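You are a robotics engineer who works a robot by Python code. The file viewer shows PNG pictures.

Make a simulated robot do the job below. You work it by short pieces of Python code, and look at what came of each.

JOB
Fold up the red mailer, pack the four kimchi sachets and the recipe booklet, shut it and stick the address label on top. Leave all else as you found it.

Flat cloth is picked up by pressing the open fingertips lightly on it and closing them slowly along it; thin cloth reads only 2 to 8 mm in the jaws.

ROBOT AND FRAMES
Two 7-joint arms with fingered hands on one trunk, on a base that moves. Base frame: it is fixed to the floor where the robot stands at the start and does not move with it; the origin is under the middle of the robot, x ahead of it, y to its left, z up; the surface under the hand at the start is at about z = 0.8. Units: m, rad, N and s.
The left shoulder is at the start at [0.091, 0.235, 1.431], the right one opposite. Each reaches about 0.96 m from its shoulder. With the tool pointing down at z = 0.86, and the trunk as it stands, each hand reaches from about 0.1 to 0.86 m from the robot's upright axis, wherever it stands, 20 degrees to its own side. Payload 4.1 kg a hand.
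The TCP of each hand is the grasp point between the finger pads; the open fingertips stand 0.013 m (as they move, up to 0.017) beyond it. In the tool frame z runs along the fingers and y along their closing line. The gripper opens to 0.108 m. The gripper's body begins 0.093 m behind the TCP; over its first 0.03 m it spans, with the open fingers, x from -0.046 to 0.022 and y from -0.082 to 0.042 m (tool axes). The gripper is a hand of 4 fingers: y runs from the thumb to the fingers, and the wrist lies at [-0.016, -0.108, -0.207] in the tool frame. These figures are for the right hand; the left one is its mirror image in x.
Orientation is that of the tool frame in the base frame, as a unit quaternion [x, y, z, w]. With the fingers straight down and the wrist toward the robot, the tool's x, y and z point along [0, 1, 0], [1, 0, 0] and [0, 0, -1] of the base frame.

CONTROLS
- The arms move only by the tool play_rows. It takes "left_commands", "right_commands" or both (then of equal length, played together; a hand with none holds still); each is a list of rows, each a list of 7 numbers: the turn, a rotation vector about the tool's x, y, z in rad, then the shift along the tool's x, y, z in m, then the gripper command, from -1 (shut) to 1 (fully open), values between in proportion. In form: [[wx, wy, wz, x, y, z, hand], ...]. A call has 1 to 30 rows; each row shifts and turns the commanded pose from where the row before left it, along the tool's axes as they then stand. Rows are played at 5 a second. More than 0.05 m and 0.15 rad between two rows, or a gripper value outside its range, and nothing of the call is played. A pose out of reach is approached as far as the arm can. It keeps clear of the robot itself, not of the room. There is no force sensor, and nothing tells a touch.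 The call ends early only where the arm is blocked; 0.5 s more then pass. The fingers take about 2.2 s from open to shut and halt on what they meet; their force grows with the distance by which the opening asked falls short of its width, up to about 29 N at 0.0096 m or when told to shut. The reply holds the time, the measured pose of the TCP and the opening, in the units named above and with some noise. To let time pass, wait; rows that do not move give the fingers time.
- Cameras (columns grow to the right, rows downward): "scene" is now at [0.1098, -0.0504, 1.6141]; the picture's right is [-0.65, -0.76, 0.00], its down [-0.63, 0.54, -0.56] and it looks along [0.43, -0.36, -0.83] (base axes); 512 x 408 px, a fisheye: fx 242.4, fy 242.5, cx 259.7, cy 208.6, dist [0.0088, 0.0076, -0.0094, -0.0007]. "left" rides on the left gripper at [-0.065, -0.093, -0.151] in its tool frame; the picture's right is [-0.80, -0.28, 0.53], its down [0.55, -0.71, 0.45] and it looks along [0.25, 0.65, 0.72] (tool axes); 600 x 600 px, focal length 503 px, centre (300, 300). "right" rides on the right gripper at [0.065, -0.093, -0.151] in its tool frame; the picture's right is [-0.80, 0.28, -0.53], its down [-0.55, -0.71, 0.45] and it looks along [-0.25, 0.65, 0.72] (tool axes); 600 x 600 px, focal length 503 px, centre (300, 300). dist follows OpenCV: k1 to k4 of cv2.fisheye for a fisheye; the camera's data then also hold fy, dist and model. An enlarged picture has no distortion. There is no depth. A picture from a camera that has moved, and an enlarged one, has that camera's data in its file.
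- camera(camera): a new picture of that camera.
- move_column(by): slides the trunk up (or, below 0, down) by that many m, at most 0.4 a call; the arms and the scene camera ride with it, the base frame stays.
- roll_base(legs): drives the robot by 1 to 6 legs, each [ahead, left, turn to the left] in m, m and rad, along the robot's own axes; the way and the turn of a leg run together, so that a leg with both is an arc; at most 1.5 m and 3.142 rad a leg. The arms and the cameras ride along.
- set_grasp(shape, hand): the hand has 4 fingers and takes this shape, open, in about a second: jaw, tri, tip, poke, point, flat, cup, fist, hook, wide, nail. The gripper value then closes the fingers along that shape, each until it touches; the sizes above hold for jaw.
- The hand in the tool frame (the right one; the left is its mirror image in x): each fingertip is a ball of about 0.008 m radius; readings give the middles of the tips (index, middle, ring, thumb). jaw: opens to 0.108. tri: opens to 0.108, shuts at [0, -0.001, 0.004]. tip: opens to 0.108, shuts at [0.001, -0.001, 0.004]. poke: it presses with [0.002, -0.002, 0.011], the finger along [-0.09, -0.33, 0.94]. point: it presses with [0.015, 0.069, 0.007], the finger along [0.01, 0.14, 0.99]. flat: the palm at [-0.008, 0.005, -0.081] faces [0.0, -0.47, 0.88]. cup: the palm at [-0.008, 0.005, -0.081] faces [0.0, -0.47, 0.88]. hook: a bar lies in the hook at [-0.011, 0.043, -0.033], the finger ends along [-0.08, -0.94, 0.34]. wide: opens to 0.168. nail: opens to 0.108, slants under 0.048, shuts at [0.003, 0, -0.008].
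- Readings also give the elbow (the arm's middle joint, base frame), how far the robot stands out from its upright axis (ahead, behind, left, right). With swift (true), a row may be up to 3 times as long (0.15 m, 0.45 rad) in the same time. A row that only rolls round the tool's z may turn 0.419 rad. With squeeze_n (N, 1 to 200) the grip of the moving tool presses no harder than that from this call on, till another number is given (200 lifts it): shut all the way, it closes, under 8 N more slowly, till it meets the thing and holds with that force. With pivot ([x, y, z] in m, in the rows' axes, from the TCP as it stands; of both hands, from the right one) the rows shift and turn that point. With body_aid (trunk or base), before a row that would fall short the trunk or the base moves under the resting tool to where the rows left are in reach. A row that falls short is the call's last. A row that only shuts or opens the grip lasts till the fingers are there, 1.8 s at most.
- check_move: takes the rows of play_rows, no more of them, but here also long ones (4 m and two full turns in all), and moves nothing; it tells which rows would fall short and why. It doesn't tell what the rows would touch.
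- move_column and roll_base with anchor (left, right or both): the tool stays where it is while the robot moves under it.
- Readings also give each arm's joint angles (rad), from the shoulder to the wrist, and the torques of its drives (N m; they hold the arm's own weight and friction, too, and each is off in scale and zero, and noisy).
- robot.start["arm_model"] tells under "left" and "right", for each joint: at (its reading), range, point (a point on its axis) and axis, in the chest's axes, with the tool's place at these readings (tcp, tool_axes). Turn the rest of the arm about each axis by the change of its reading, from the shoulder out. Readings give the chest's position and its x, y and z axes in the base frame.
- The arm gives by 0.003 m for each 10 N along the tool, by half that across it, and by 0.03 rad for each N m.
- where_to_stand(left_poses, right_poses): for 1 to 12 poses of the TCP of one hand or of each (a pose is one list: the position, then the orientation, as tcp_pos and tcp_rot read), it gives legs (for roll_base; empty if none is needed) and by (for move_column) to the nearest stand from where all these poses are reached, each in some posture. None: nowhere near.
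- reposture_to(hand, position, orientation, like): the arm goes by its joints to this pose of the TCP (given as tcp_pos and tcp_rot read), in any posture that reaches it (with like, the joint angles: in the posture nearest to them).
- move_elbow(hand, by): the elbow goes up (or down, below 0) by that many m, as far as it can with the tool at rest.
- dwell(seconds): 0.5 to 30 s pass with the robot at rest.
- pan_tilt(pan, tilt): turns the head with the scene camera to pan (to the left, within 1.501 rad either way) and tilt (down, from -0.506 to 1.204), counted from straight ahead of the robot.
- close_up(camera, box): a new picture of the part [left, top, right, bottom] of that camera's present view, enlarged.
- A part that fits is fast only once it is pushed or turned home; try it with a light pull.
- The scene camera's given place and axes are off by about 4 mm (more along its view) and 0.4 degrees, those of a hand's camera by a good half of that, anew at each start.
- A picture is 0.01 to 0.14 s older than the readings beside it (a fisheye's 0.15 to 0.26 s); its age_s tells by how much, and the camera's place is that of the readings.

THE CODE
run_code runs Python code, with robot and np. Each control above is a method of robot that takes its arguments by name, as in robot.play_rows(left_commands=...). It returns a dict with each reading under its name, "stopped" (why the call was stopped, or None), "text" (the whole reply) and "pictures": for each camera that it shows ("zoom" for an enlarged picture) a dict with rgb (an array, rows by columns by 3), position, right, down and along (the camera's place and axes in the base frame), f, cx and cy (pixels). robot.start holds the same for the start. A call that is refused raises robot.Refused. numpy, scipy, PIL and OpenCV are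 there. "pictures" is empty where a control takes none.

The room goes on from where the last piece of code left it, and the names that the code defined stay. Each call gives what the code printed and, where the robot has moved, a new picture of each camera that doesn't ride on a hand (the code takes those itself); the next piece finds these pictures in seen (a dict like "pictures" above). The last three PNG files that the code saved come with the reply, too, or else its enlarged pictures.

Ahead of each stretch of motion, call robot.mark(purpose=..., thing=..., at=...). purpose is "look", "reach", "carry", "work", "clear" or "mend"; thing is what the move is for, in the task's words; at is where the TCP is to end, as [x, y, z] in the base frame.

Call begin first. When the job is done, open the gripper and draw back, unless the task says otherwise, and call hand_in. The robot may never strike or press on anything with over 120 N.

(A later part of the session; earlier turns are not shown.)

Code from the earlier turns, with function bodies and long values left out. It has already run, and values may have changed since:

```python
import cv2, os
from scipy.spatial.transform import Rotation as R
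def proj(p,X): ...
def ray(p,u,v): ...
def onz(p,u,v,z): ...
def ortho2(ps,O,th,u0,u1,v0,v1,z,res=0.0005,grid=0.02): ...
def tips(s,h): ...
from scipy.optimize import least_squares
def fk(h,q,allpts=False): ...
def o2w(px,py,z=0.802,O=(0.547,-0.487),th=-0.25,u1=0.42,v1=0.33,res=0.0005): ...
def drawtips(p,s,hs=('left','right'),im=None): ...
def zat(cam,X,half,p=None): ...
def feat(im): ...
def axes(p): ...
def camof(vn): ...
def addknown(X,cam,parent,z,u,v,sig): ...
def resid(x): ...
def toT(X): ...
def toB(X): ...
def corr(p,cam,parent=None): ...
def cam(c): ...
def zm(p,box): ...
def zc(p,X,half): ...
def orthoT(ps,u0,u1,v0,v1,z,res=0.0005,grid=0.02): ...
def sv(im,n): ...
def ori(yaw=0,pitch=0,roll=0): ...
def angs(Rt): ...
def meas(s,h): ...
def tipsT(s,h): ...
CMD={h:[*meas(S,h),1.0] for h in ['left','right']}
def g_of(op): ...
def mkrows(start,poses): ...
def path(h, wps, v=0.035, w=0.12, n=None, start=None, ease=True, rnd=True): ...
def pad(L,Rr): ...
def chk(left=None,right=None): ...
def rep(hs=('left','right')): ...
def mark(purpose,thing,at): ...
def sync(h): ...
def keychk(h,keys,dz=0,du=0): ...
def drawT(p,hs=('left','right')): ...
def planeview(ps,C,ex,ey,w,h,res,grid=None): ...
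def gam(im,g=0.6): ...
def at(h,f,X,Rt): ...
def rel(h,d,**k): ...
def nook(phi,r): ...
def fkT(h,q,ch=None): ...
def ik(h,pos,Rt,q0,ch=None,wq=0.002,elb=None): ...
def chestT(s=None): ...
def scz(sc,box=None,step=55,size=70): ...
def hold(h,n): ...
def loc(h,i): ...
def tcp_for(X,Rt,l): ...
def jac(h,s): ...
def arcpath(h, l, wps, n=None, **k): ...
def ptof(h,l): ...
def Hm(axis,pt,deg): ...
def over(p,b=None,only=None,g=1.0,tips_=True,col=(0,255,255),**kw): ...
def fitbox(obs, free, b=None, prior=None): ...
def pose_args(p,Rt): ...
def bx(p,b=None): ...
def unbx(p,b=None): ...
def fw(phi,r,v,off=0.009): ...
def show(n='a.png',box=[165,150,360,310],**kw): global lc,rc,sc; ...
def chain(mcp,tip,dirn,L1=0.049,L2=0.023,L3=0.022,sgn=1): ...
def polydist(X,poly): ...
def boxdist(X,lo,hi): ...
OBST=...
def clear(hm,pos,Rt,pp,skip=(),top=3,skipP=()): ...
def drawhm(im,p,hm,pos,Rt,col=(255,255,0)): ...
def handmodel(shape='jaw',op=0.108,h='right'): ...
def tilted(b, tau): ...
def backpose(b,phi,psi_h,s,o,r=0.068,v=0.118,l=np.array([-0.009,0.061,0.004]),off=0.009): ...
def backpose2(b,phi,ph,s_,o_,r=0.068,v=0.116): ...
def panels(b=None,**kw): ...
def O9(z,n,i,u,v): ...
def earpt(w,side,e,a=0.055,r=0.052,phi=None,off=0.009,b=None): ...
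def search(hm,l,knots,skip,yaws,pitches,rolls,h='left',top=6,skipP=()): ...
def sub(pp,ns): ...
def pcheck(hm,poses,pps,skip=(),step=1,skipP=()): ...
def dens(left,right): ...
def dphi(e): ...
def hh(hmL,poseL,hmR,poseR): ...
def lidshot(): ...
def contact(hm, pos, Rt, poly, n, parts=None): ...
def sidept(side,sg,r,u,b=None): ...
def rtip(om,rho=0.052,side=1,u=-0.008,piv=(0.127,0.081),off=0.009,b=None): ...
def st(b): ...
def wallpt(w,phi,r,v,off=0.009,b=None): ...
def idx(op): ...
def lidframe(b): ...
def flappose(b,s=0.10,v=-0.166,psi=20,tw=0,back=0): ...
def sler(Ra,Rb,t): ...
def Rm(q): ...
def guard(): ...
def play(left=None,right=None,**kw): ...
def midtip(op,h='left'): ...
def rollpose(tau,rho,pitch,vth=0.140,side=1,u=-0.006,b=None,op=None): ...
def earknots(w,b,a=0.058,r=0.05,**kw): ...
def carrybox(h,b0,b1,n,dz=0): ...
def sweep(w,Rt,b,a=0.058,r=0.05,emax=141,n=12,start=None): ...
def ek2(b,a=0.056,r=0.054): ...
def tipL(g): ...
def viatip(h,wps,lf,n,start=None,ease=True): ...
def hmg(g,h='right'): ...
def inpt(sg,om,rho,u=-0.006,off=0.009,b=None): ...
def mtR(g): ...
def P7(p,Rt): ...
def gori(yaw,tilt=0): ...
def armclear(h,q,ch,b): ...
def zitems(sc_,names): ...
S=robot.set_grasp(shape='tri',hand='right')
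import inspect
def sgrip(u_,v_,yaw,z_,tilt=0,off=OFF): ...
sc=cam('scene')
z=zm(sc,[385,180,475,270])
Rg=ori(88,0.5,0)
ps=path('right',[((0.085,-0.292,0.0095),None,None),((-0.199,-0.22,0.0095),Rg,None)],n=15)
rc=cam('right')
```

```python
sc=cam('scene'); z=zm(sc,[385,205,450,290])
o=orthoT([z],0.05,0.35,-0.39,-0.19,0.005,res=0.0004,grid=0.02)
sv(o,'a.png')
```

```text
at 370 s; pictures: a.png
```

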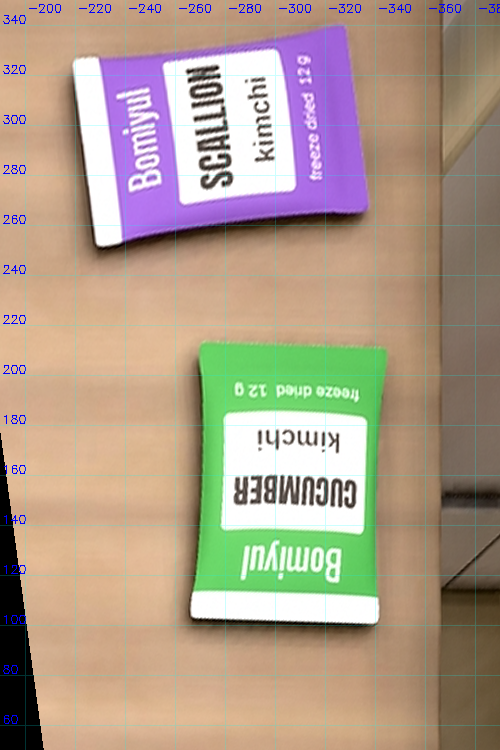

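```python
def herm(c0,a0,c1,a1,k0=1.0,k1=1.0,m=200):
    # centre path that leaves along heading a0 and arrives along a1 (deg); returns points, headings, arc length
    c0=np.array(c0,float); c1=np.array(c1,float); D=np.linalg.norm(c1-c0)
    t0=k0*D*np.array([np.cos(np.radians(a0)),np.sin(np.radians(a0))]); t1=k1*D*np.array([np.cos(np.radians(a1)),np.sin(np.radians(a1))])
    t=np.linspace(0,1,m)[:,None]
    P_=(2*t**3-3*t**2+1)*c0+(t**3-2*t**2+t)*t0+(-2*t**3+3*t**2)*c1+(t**3-t**2)*t1
    d=(6*t**2-6*t)*c0+(3*t**2-4*t+1)*t0+(-6*t**2+6*t)*c1+(3*t**2-2*t)*t1
    a=np.degrees(np.unwrap(np.arctan2(d[:,1],d[:,0]))); a+=360*np.round((a0-a[0])/360)
    return P_,a,np.r_[0,np.cumsum(np.linalg.norm(np.diff(P_,axis=0),axis=1))]
def dirv(a): return np.array([np.cos(np.radians(a)),np.sin(np.radians(a)),0])
ZT=0.0103
def endpush(c2,psi,gap=0.0):
    Rt=ori(psi+90-12.4,0.8,0); m=np.array([c2[0],c2[1],0])+(0.063+gap)*dirv(psi)
    p=m-Rt@np.array([0.0035,0,0]); p[2]=ZT; return p,Rt,g_of(0.034)
P_,a_,s_=herm((0.158,-0.3055),178,(-0.170,-0.24),180)
p0=endpush(P_[0],-2,0.006)
print(a_.min(),a_.max(),p0[0])
mark('mend','cucumber kimchi sachet',p0[0])
ps=path('right',[((-0.17,-0.228,0.04),None,None),((0.19,-0.30,0.045),p0[1],p0[2]),(p0[0]+[0,0,0.022],None,None)],n=13)
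ps+=path('right',[p0],start=ps[-1],n=2,ease=False)
push=path('right',[endpush(P_[i],a_[i]-180) for i in range(0,200,8)]+[endpush(P_[-1],0)],start=p0,n=16)
chk(right=ps+push)
```

```text
163.62820975320446 180.0 [ 0.23034801 -0.30877848  0.0103    ]
every row is in reach
right fingertips at the last pose, as now bent (base frame): [[0.396, -0.659, 0.808], [0.412, -0.667, 0.808], [0.407, -0.717, 0.871], [0.372, -0.736, 0.808]]
at 370 s; pictures: scene
```

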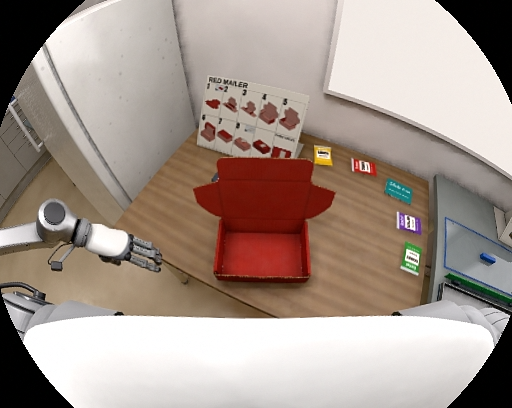

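```python
play(right=ps,squeeze_n=200,quiet=True); rep(['right'])
rc=cam('right'); o=orthoT([rc],0.09,0.28,-0.38,-0.23,0.005,res=0.0003167,grid=0.02)
sv(np.hstack([rc['rgb'],cv2.resize(o,(474,600))]),'a.png')
```

```text
right tcp [ 231.3 -309.    13. ] err [ 0.9 -0.2  2.7] ang [75.6  0.9  0. ] rerr 0.003 open 0.0333 tri
   tips [[228.6, -283.7, 9.1], [246.4, -286.7, 9.3], [255.1, -324.9, 71.2], [226.4, -334.1, 9.4]]
   q [0.384, 1.562, -1.415, 1.475, -0.014, 0.548, 0.941] elbow [-0.   -0.48  0.47]
   tau [6.82, 17.33, 3.19, -0.01, 0.16, 0.4, 0.14]
t 373.0 chest [-0.387  0.02   0.488]
at 373 s; pictures: scene, a.png
```

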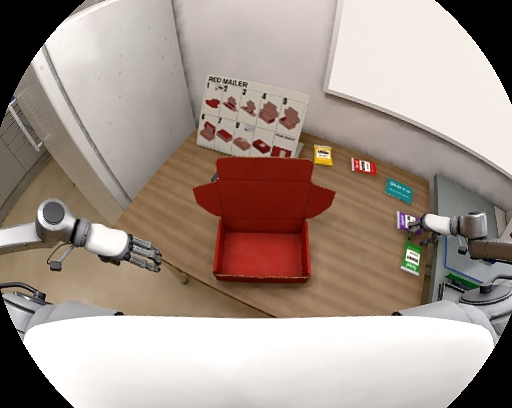

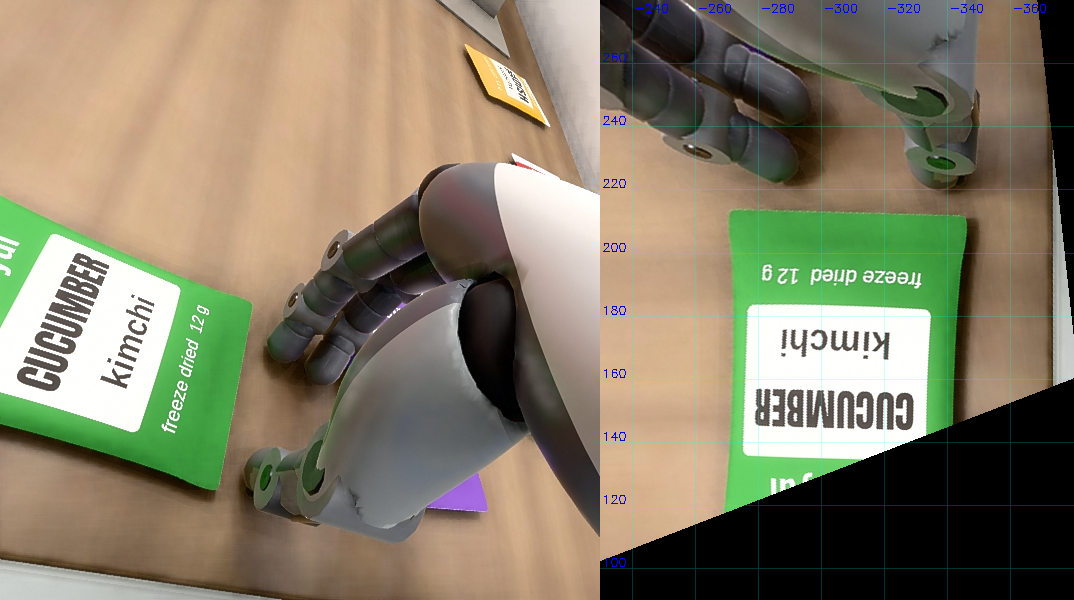

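```python
P_,a_,s_=herm((0.158,-0.3065),178,(-0.168,-0.24),180)
push=path('right',[endpush(P_[i],a_[i]-180) for i in range(0,200,8)]+[endpush(P_[-1],0)],n=17)
mark('carry','cucumber kimchi sachet',push[-1][0])
play(right=push,quiet=True); rep(['right'])
rc=cam('right'); o=orthoT([rc],-0.24,-0.07,-0.32,-0.16,0.005,res=0.000283,grid=0.02)
sv(np.hstack([rc['rgb'],cv2.resize(o,(565,600))]),'a.png')
```

```text
right tcp [ -99.1 -242.1   11.5] err [ 2.5 -1.3  1.2] ang [77.8  0.7 -0.1] rerr 0.004 open 0.0335 tri
   tips [[-102.6, -216.2, 8.1], [-84.9, -219.2, 7.7], [-74.7, -256.8, 69.8], [-103.0, -267.4, 8.0]]
   q [-0.962, 1.379, -0.461, 2.32, 0.101, -0.115, 0.227] elbow [-0.22 -0.55  0.47]
   tau [-6.19, 9.14, -0.97, 4.8, 0.01, 0.38, 0.23]
t 376.9 chest [-0.388  0.021  0.486]
at 377 s; pictures: scene, a.png
```

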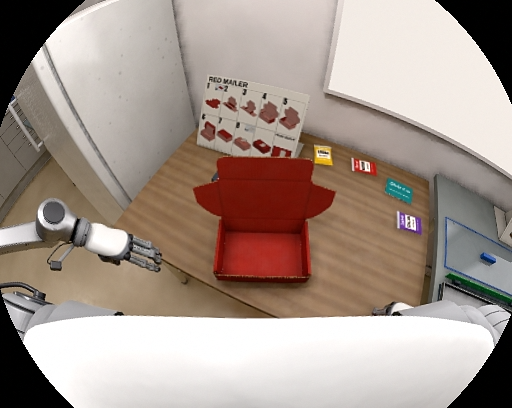

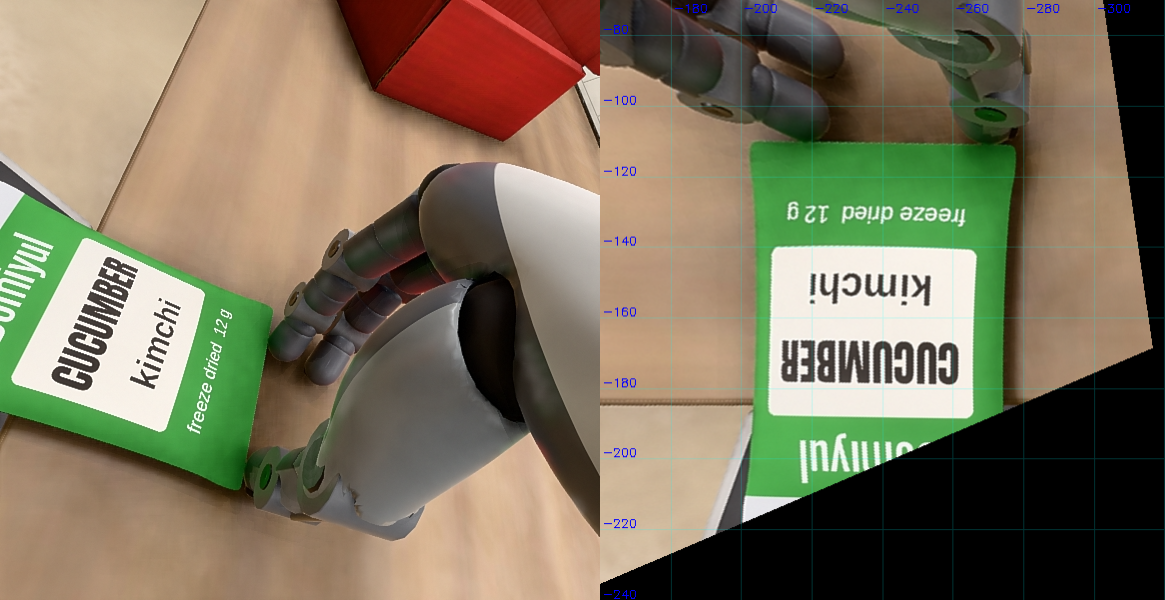

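```python
Rg=ori(89.3,0.5,0); pg=np.array([-0.204,-0.2385,0.0035])
mark('reach','cucumber kimchi sachet',pg)
p1=CMD['right'][0]+[-0.002,0,0]
ps=[(p1,CMD['right'][1],CMD['right'][2])]
ps+=path('right',[(p1+[0.002,0,0.016],None,g_of(0.046)),((-0.185,-0.239,0.032),Rg,g_of(0.092)),(pg+[0,0,0.02],None,None)],start=ps[-1],n=8,ease=False)
ps+=path('right',[(pg,Rg,None)],start=ps[-1],n=3)
play(right=ps,quiet=True); rep(['right'])
rc=cam('right'); o=orthoT([rc],-0.24,-0.07,-0.32,-0.16,0.005,res=0.000283,grid=0.02)
sv(np.hstack([rc['rgb'],cv2.resize(o,(565,600))]),'a.png')
```

```text
right tcp [-204.7 -239.1    3.3] err [-0.7 -0.6 -0.2] ang [89.5  0.6  0.2] rerr 0.005 open 0.0931 tri
   tips [[-212.5, -184.5, -1.5], [-195.1, -185.6, -0.1], [-177.6, -248.4, 61.5], [-199.9, -293.3, -0.5]]
   q [-1.047, 1.33, -0.621, 2.33, -0.075, -0.096, 0.049] elbow [-0.25 -0.56  0.47]
   tau [-7.07, 8.19, -0.27, 6.57, -0.56, 0.88, 0.01]
t 379.7 chest [-0.389  0.02   0.487]
at 380 s; pictures: scene, a.png
```

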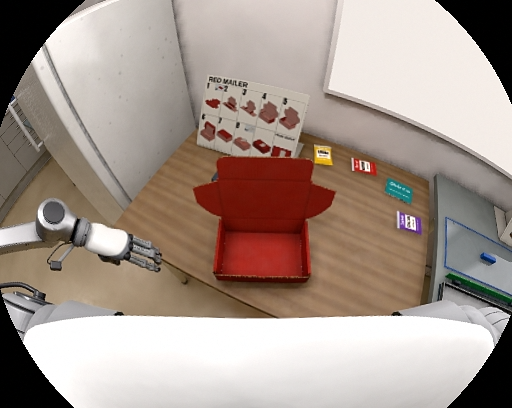

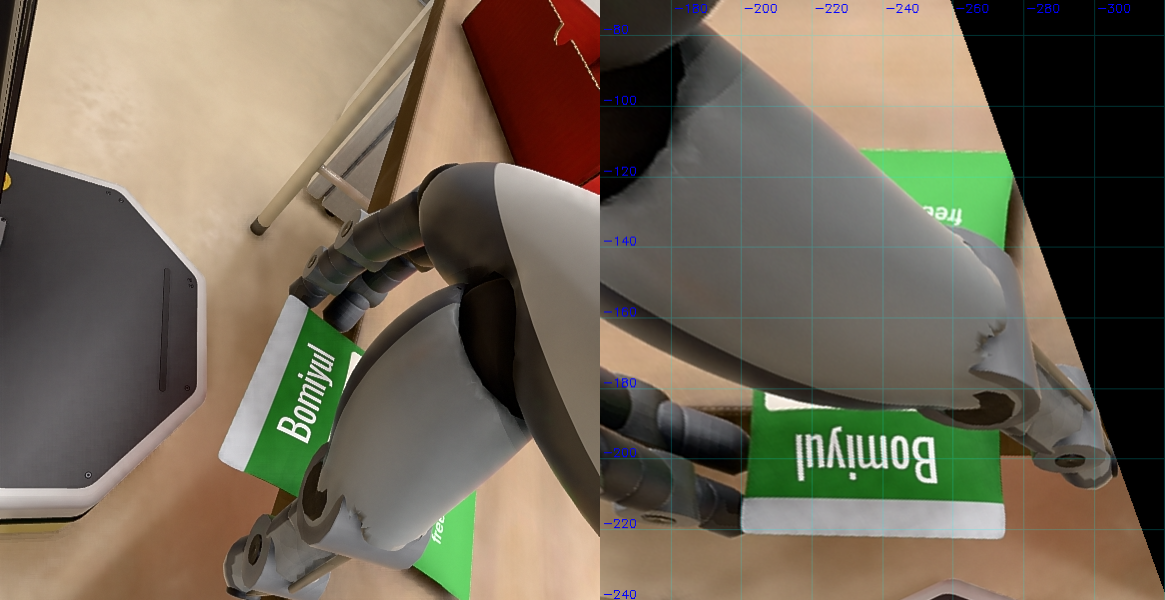

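```python
pg=pg+[0.0015,0,0]
play(right=[(pg,Rg,g_of(0.075)),(pg,Rg,g_of(0.055))],squeeze_n=10,quiet=True); rep(['right'])
r1=cam('right')
sv(r1['rgb'],'a.png')
```

```text
right tcp [-202.  -241.5    1.3] err [ 0.5 -3.  -2.2] ang [89.5  0.6  0.2] rerr 0.005 open 0.0601 tri
   tips [[-210.3, -200.9, -2.1], [-193.2, -206.6, -2.6], [-174.8, -249.2, 62.9], [-197.8, -279.3, -2.6]]
   q [-1.042, 1.332, -0.621, 2.328, -0.073, -0.094, 0.051] elbow [-0.25 -0.55  0.47]
   tau [-7.19, 8.36, -0.24, 6.59, -0.62, 0.84, 0.07]
t 380.9 chest [-0.389  0.02   0.487]
at 381 s; pictures: scene, a.png
```

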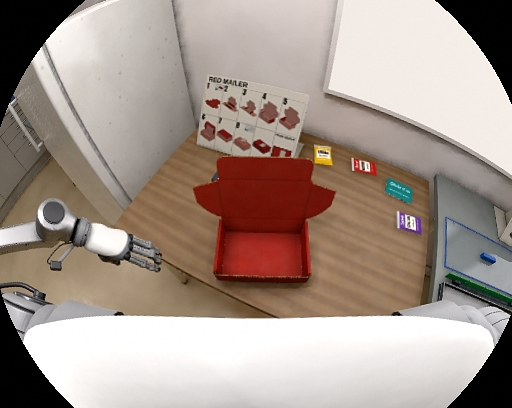

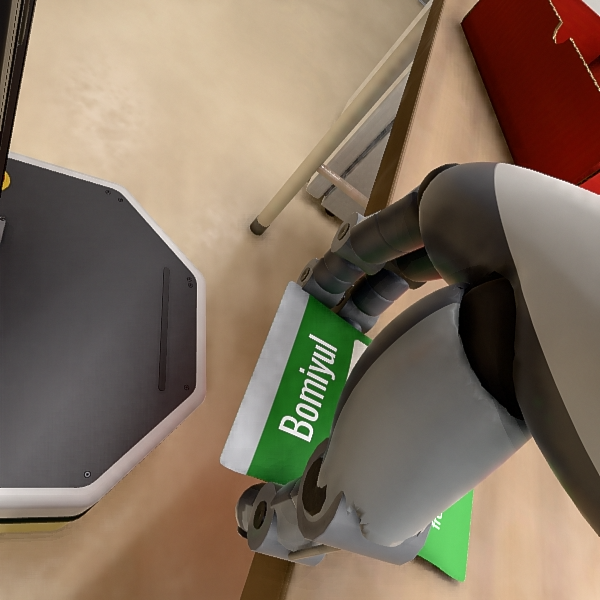

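```python
rc=cam('right'); za=zm(rc,[260,240,400,380]); zb=zm(rc,[200,430,340,570]); zc_=zm(rc,[380,470,510,600])
sv(np.hstack([za['rgb'],zb['rgb'],zc_['rgb']]),'a.png')
print(S['text'] if 'text' in S else '')
```

```text
t: 380.9
left_tcp_pos: [0.4056, -0.0194, 0.9634]
left_tcp_rot: [0.993, 0.11, 0.005, 0.043]
left_opening: 0.1057
left_shape: jaw
left_fingertips: [[-0.009, 0.0614, 0.0035], [0.0102, 0.0623, 0.0039], [0.0277, 0.0622, -0.0007], [0.0067, -0.0614, 0.0011]]
left_joint angles: [0.054, 1.765, -0.824, 2.239, -0.862, 0.574, 1.485]
left_joint torques: [6.48, 16.05, 7.43, 2.11, 0.77, 0.28, -0.05]
left_elbow: [0.156, 0.2512, 1.34]
right_tcp_pos: [0.291, -0.6734, 0.8033]
right_tcp_rot: [0.13, 0.992, 0.005, -0.001]
right_opening: 0.0601
right_shape: tri
right_fingertips: [[0.0087, 0.0405, 0.0038], [-0.0085, 0.0349, 0.0042], [-0.0271, -0.0069, -0.0618], [-0.0045, -0.0378, 0.0035]]
right_joint angles: [-1.042, 1.332, -0.621, 2.328, -0.073, -0.094, 0.051]
right_joint torques: [-7.19, 8.36, -0.24, 6.59, -0.62, 0.84, 0.07]
right_elbow: [0.1661, -0.9609, 1.2706]
right joints allow a turn about the tool's z of: [0.175, -0.524]
trunk travel left (down, up): [-0.799, 0.141]
robot x, y, heading: [0.1744, -0.3741, 0.187]
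stands out: [0.347, 0.289, 0.694, 0.664]
chest position: [0.1752, -0.3736, 1.2894]
chest axes: [[0.9826, 0.1858, -0.0004], [-0.1858, 0.9826, -0.0002], [0.0004, 0.0003, 1.0]]
head pan, tilt: [-0.002, 0.998]
at 381 s; pictures: a.png
```

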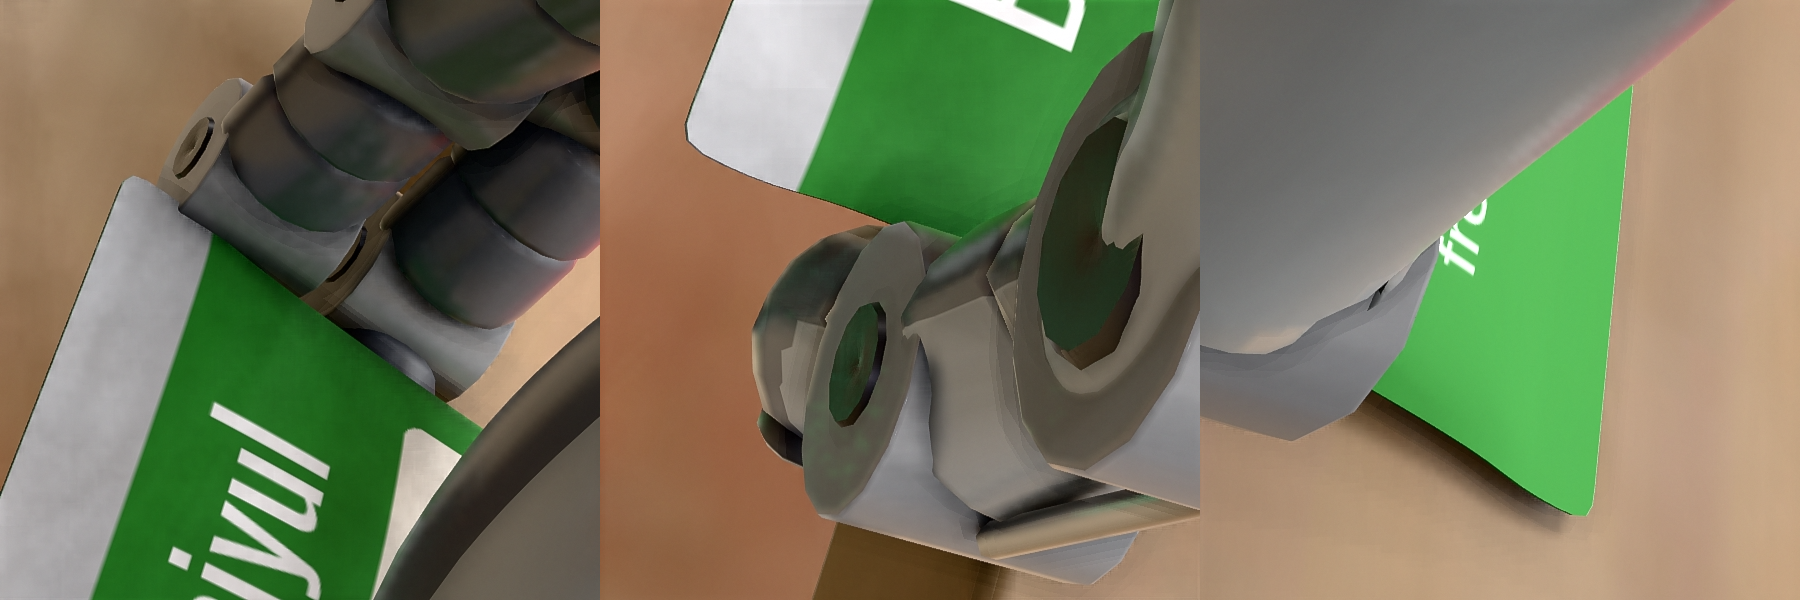

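```python
def fitsach(p,obs,x0):
    def pose(x): return np.array(x[:3]), R.from_euler('ZYX',x[3:6],degrees=True).as_matrix()
    def rs(x):
        c_,Rs=pose(x); return np.concatenate([np.array(proj(p,c_+Rs@np.array(l)))[:2]-np.array(uv) for l,uv in obs])
    s_=least_squares(rs,x0,x_scale=[.001]*3+[1]*3); c_,Rs=pose(s_.x)
    print('centre',(c_*1000).round(1),'yaw,pitch,roll',s_.x[3:].round(1),'res',s_.fun.round(1))
    print([((c_+Rs@np.array([a*0.055,b*0.0375,0]))*1000).round(1).tolist() for a in(-1,1) for b in (1,-1)])
    return c_,Rs
fitsach(rc,[((-.055,.0375,0),(289.4,280.1)),((-.055,-.0375,0),(219.4,462.7)),((.055,-.0375,0),(464.9,583.5))],[-.168,-.238,.008,0,0,8])
fitsach(rc,[((-.055,.0375,0),(289.4,280.1)),((-.055,-.0375,0),(219.4,462.7)),((.055,-.0375,0),(464.9,583.5))],[-.168,-.238,.005,0,0,0])
```

```text
centre [-168.1 -235.3    7.9] yaw,pitch,roll [3.5 2.7 5.3] res [ 0. -0. -0.  0.  0.  0.]
[[-225.1, -201.4, 14.0], [-220.8, -276.0, 7.0], [-115.4, -194.7, 8.8], [-111.1, -269.2, 1.8]]
centre [-168.1 -235.3    7.9] yaw,pitch,roll [3.5 2.7 5.3] res [-0.  0.  0. -0. -0. -0.]
[[-225.1, -201.4, 14.0], [-220.8, -276.0, 7.0], [-115.4, -194.7, 8.8], [-111.1, -269.2, 1.8]]
at 381 s; pictures: none, as the robot has not moved
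```

```python
mark('carry','cucumber kimchi sachet',(-0.185,-0.225,0.04))
ps=path('right',[(pg+[0,0,0.014],None,None),((-0.185,-0.225,0.04),None,None)],n=5)
play(right=ps,quiet=True); rep(['right'])
rc=cam('right'); sv(rc['rgb'],'a.png')
```

```text
right tcp [-184.  -225.7   39.2] err [ 1.  -0.7 -0.8] ang [89.7  0.6  0.1] rerr 0.008 open 0.0561 tri
   tips [[-193.5, -188.8, 35.7], [-174.8, -192.7, 35.4], [-157.1, -233.7, 102.6], [-180.5, -262.2, 36.3]]
   q [-1.096, 1.408, -0.536, 2.44, -0.063, -0.143, 0.103] elbow [-0.23 -0.56  0.49]
   tau [-6.31, 8.15, 0.03, 7.36, -0.53, 0.73, 0.08]
t 382.4 chest [-0.389  0.02   0.487]
at 382 s; pictures: scene, a.png
```

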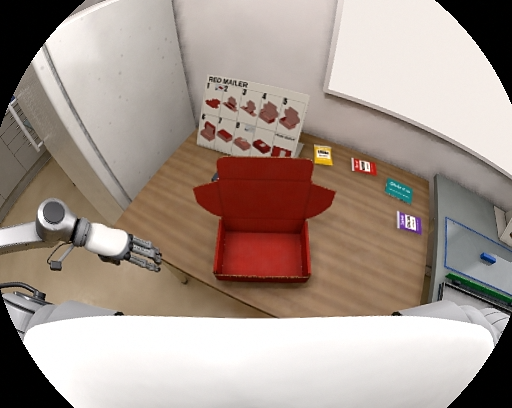

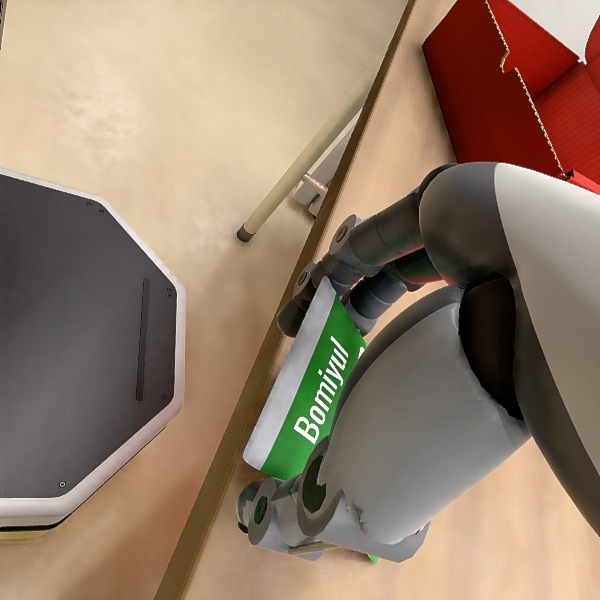

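```python
za=zm(rc,[260,240,400,380]); zb=zm(rc,[200,430,340,570]); zc_=zm(rc,[330,500,430,600])
sv(np.hstack([za['rgb'],zb['rgb'],zc_['rgb']]),'a.png')
c_,Rs=fitsach(rc,[((-.055,.0375,0),(326,274)),((-.055,-.0375,0),(240.5,461)),((.055,-.0375,0),(376,563.5))],[-.15,-.225,.03,0,25,8])
print(S['right_fingertips'])
```

```text
centre [-150.6 -217.5   29.2] yaw,pitch,roll [ 7.3 28.7 13.7] res [ 0.  0.  0. -0.  0.  0.]
[[-198.9, -186.9, 63.4], [-198.1, -260.2, 47.8], [-103.1, -174.7, 10.6], [-102.4, -248.1, -5.0]]
[[0.0097, 0.0368, 0.0039], [-0.009, 0.033, 0.0041], [-0.0268, -0.0072, -0.0635], [-0.0036, -0.0365, 0.0025]]
at 382 s; pictures: a.png
```

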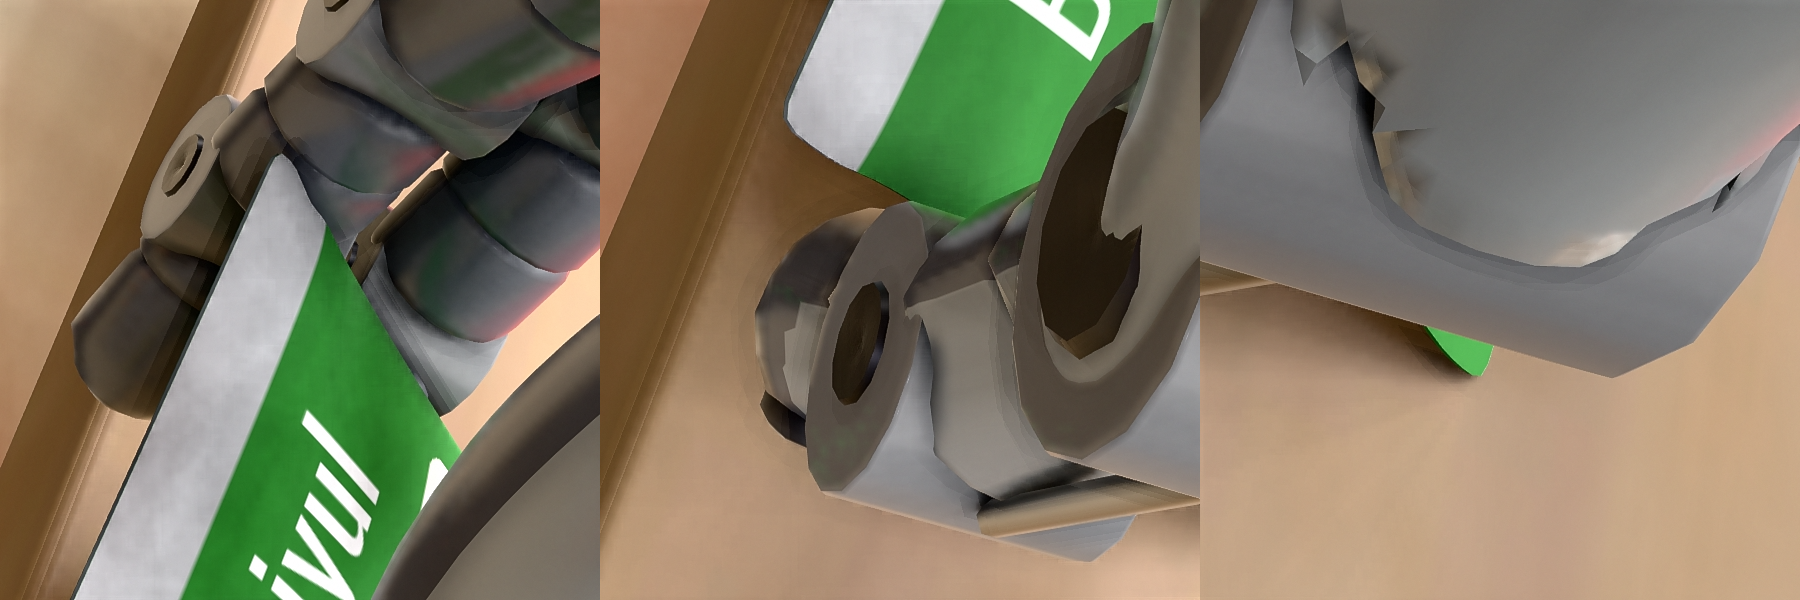

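```python
pn=np.array([-0.165,-0.222,0.017])
mark('mend','cucumber kimchi sachet',pn)
ps=path('right',[(pn,None,None)],n=3)
play(right=ps,quiet=True); r0=cam('right'); print(S['right_opening'],S['right_fingertips'])
play(right=[(pn,Rg,-1.0)],squeeze_n=8,quiet=True); rep(['right']); print(S['right_fingertips'])
rc=cam('right'); sv(np.hstack([r0['rgb'],rc['rgb']]),'a.png')
```

```text
0.0531 [[0.0098, 0.0335, 0.0038], [-0.0094, 0.035, 0.0041], [-0.0259, -0.0074, -0.0622], [-0.0031, -0.035, 0.0021]]
right tcp [-164.9 -224.3   14.4] err [ 0.1 -2.3 -2.6] ang [89.5  0.6  0.1] rerr 0.004 open 0.0479 tri
   tips [[-174.4, -190.7, 10.9], [-155.4, -195.7, 10.5], [-138.0, -231.9, 73.9], [-162.0, -257.2, 11.5]]
   q [-0.942, 1.408, -0.632, 2.384, -0.012, -0.145, 0.106] elbow [-0.21 -0.56  0.47]
   tau [-5.79, 9.46, 0.41, 7.16, -0.61, 0.72, 0.04]
t 384.3 chest [-0.389  0.02   0.487]
[[0.0098, 0.0335, 0.0038], [-0.0093, 0.0287, 0.0042], [-0.0269, -0.0068, -0.0596], [-0.0032, -0.0329, 0.0026]]
at 384 s; pictures: scene, a.png
```

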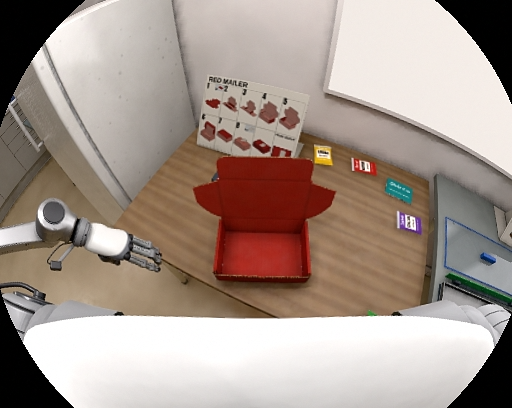

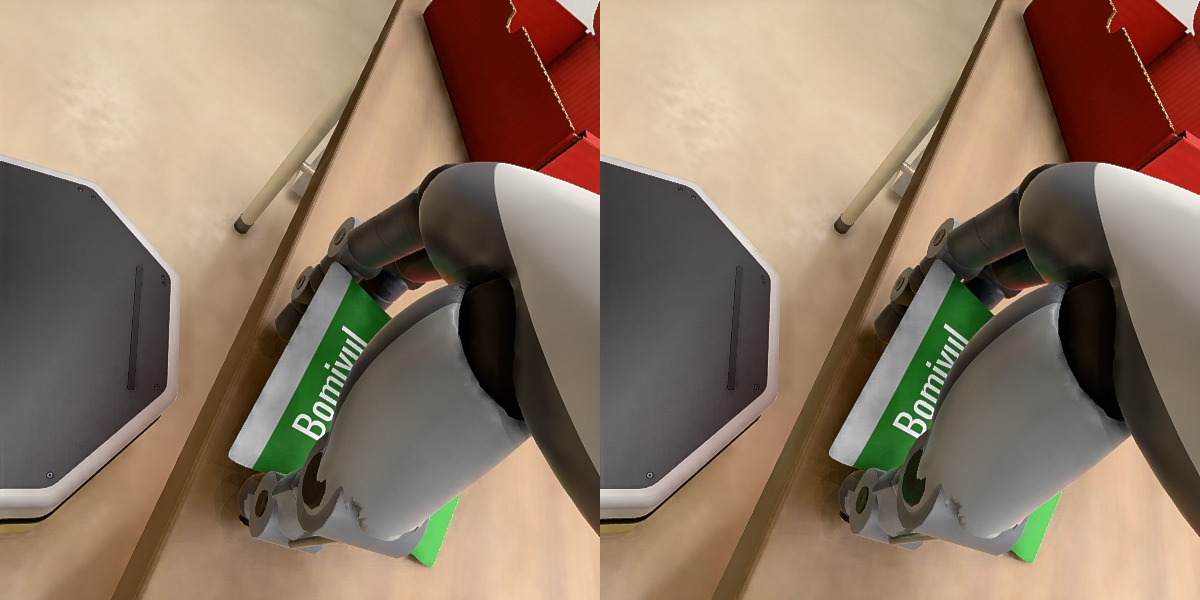

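```python
za=zm(rc,[270,220,410,360]); zb=zm(rc,[200,420,340,560]); zc_=zm(rc,[370,480,490,600])
sv(np.hstack([za['rgb'],zb['rgb'],zc_['rgb']]),'a.png')
c_,Rs=fitsach(rc,[((-.055,.0375,0),(339,257.5)),((-.055,-.0375,0),(226,456.5)),((.055,-.0375,0),(432,566.5))],[-.13,-.225,.02,0,15,18])
print(S['text'][:200])
```

```text
centre [-128.9 -218.    28.9] yaw,pitch,roll [ 6.3 12.3 27.1] res [ 0.  0.  0. -0. -0. -0.]
[[-182.3, -190.3, 57.3], [-182.3, -257.5, 23.9], [-75.5, -178.6, 33.8], [-75.5, -245.7, 0.4]]
t: 384.3
left_tcp_pos: [0.4058, -0.0194, 0.9634]
left_tcp_rot: [0.993, 0.11, 0.005, 0.043]
left_opening: 0.1057
left_shape: jaw
left_fingertips: [[-0.009, 0.0614, 0.0035], [0.0102, 0.0623, 0.0039], [0
at 384 s; pictures: a.png
```

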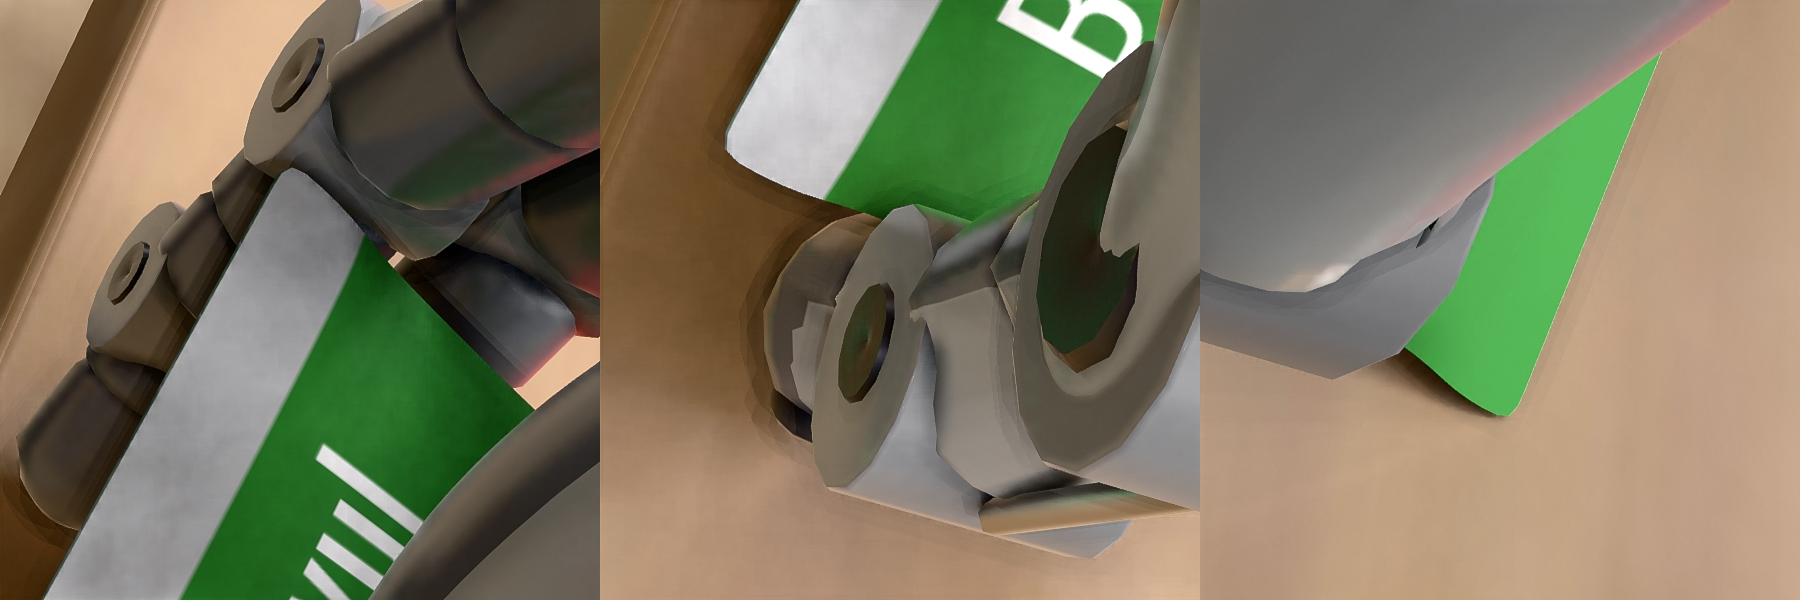

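```python
mark('carry','cucumber kimchi sachet',(-0.15,-0.2,0.05))
ps=path('right',[((-0.15,-0.20,0.05),None,None)],n=5)
play(right=ps,quiet=True); rep(['right']); print(S['right_fingertips'])
rc=cam('right'); sv(rc['rgb'],'a.png')
```

```text
right tcp [-150.1 -200.3   46.9] err [-0.1 -0.3 -3.1] ang [89.5  0.6  0.1] rerr 0.004 open 0.0353 tri
   tips [[-159.1, -172.8, 43.3], [-141.2, -187.1, 44.0], [-122.7, -208.8, 110.8], [-148.3, -229.3, 43.8]]
   q [-0.904, 1.459, -0.627, 2.473, -0.014, -0.218, 0.175] elbow [-0.19 -0.55  0.48]
   tau [-4.76, 10.2, 1.08, 8.12, -0.78, 0.84, 0.09]
t 385.8 chest [-0.388  0.02   0.493]
[[0.0092, 0.0274, 0.0039], [-0.0088, 0.0132, 0.003], [-0.0274, -0.0076, -0.064], [-0.0021, -0.029, 0.0028]]
at 386 s; pictures: scene, a.png
```

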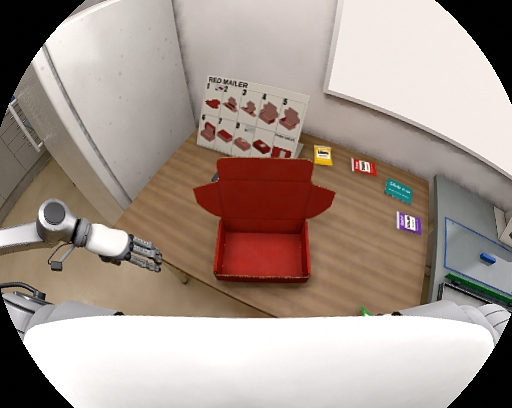

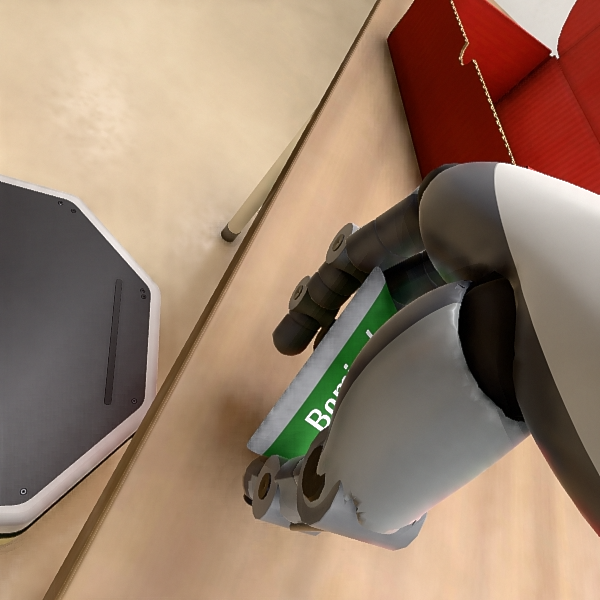

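```python
sc=cam('scene'); za=zm(rc,[260,240,410,390]); zb=zm(rc,[210,400,350,540]); zs_=zm(sc,[345,290,395,330])
sv(np.hstack([za['rgb'],zb['rgb'],cv2.resize(zs_['rgb'],(750,600))]),'a.png')
print(zs_['rgb'].shape)
```

```text
(512, 512, 3)
at 386 s; pictures: a.png
```

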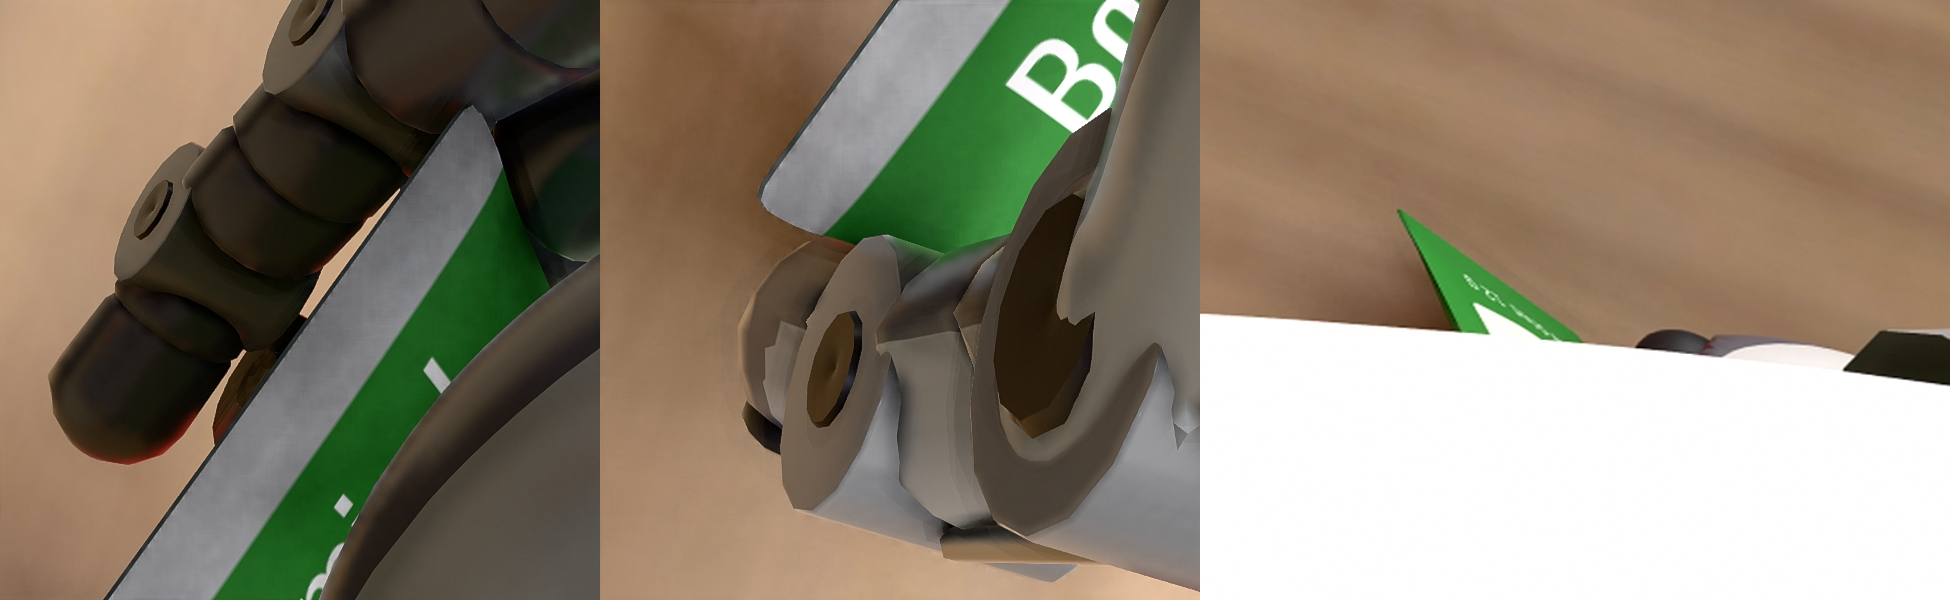

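```python
def fitsach2(obs,x0,W=0.0375,Lh=0.055):
    def pose(x): return np.array(x[:3]), R.from_euler('ZYX',x[3:6],degrees=True).as_matrix()
    def rs(x):
        c_,Rs=pose(x); return np.concatenate([(np.array(proj(p,c_+Rs@np.array([l[0]*Lh,l[1]*W,0])))[:2]-np.array(uv))*w for p,l,uv,w in obs])
    s_=least_squares(rs,x0,x_scale=[.001]*3+[1]*3); c_,Rs=pose(s_.x)
    print('centre',(c_*1000).round(1),'yaw,pitch,roll',s_.x[3:].round(1),'res',s_.fun.round(1))
    print([((c_+Rs@np.array([a*Lh,b*W,0]))*1000).round(1).tolist() for a in(-1,1) for b in (1,-1)])
    return c_,Rs
c_,Rs=fitsach2([(rc,(-1,1),(378.5,264.5),1),(rc,(-1,-1),(246.5,446.5),1),(zs_,(1,1),(197*512/750,208*512/600),0.3)],[-.11,-.2,.05,0,25,35])
```

```text
centre [-116.3 -191.9   47.1] yaw,pitch,roll [10.4 36.4 30.4] res [ 0. -0.  0.  0. -0. -0.]
[[-154.6, -166.0, 95.0], [-165.1, -233.7, 64.5], [-67.5, -150.1, 29.8], [-78.0, -217.8, -0.7]]
at 386 s; pictures: none, as the robot has not moved
```

```python
pn=np.array([-0.158,-0.200,0.016])
mark('mend','cucumber kimchi sachet',pn)
CMD['right'][2]=g_of(0.036)
ps=path('right',[(pn+[0,0,0.004],None,g_of(0.056))],n=3,ease=False)
ps+=path('right',[(pn,None,g_of(0.094))],n=4,ease=False,start=ps[-1])
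play(right=ps,squeeze_n=12,quiet=True); rep(['right'])
rc=cam('right'); o=orthoT([rc],-0.2,-0.03,-0.28,-0.11,0.005,res=0.000283,grid=0.02)
sv(np.hstack([rc['rgb'],cv2.resize(o,(600,600))]),'a.png')
```

```text
right tcp [-157.8 -200.9   13.5] err [ 0.2 -0.9 -2.5] ang [89.6  0.7  0.1] rerr 0.006 open 0.0736 tri
   tips [[-166.9, -153.0, 10.8], [-148.7, -158.2, 9.6], [-131.1, -209.7, 72.8], [-153.7, -245.5, 9.8]]
   q [-0.817, 1.384, -0.733, 2.396, -0.012, -0.218, 0.129] elbow [-0.2  -0.55  0.45]
   tau [-5.37, 10.23, 0.65, 7.69, -0.7, 0.82, 0.04]
t 387.7 chest [-0.388  0.02   0.493]
at 388 s; pictures: scene, a.png
```

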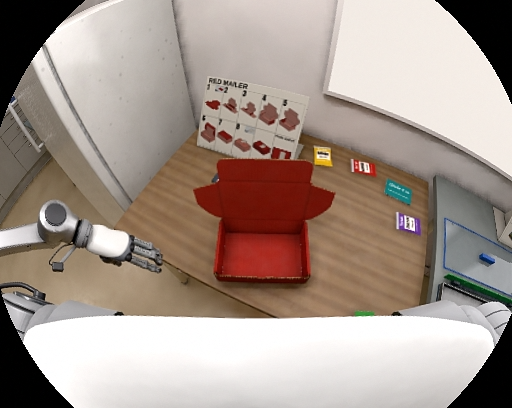

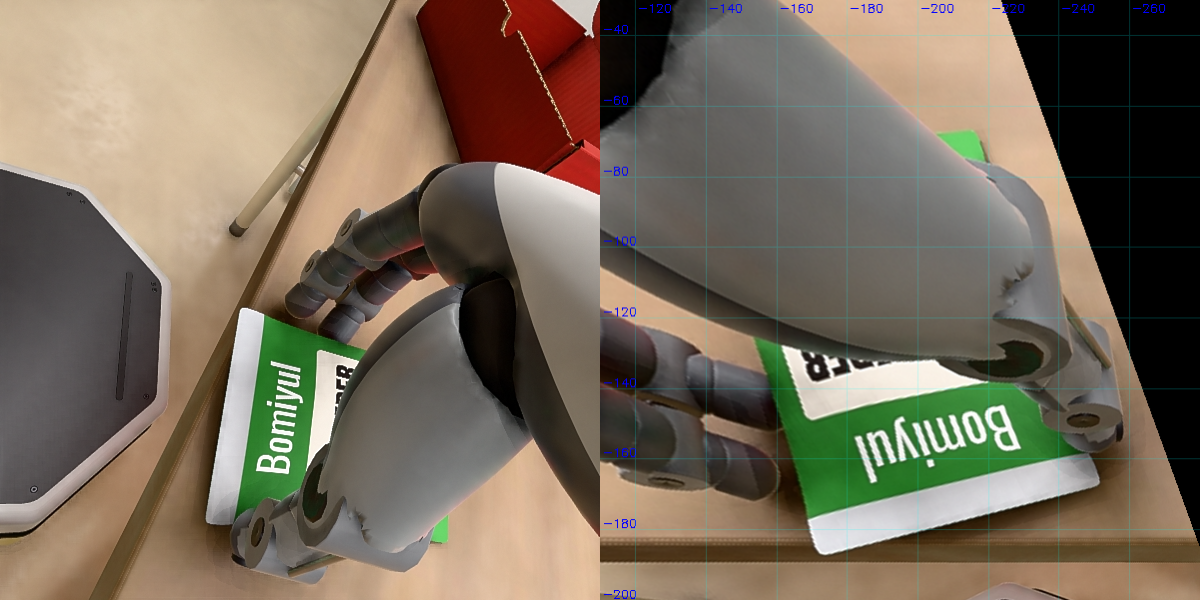

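```python
r_=robot.camera(camera='right'); print([k for k in r_.keys()]); print(r_['text'][:900])
rc=cam('right'); za=zm(rc,[220,250,380,410]); zb=zm(rc,[190,440,330,580]); zc_=zm(rc,[380,480,480,580])
sv(np.hstack([rc['rgb'],za['rgb'],zb['rgb'],zc_['rgb']]),'a.png')
```

```text
['stopped', 'text', 'taken', 'pictures']
taken
at 388 s; pictures: none, as the robot has not moved
```

View a.png

```text
The path a.png is not an absolute path, it should start with `/`. Maybe you meant /a.png?
```

```python
sv(np.hstack([rc['rgb'],za['rgb']]),'b.png'); sv(np.hstack([zb['rgb'],zc_['rgb']]),'c.png')
```

```text
at 388 s; pictures: b.png, c.png
```

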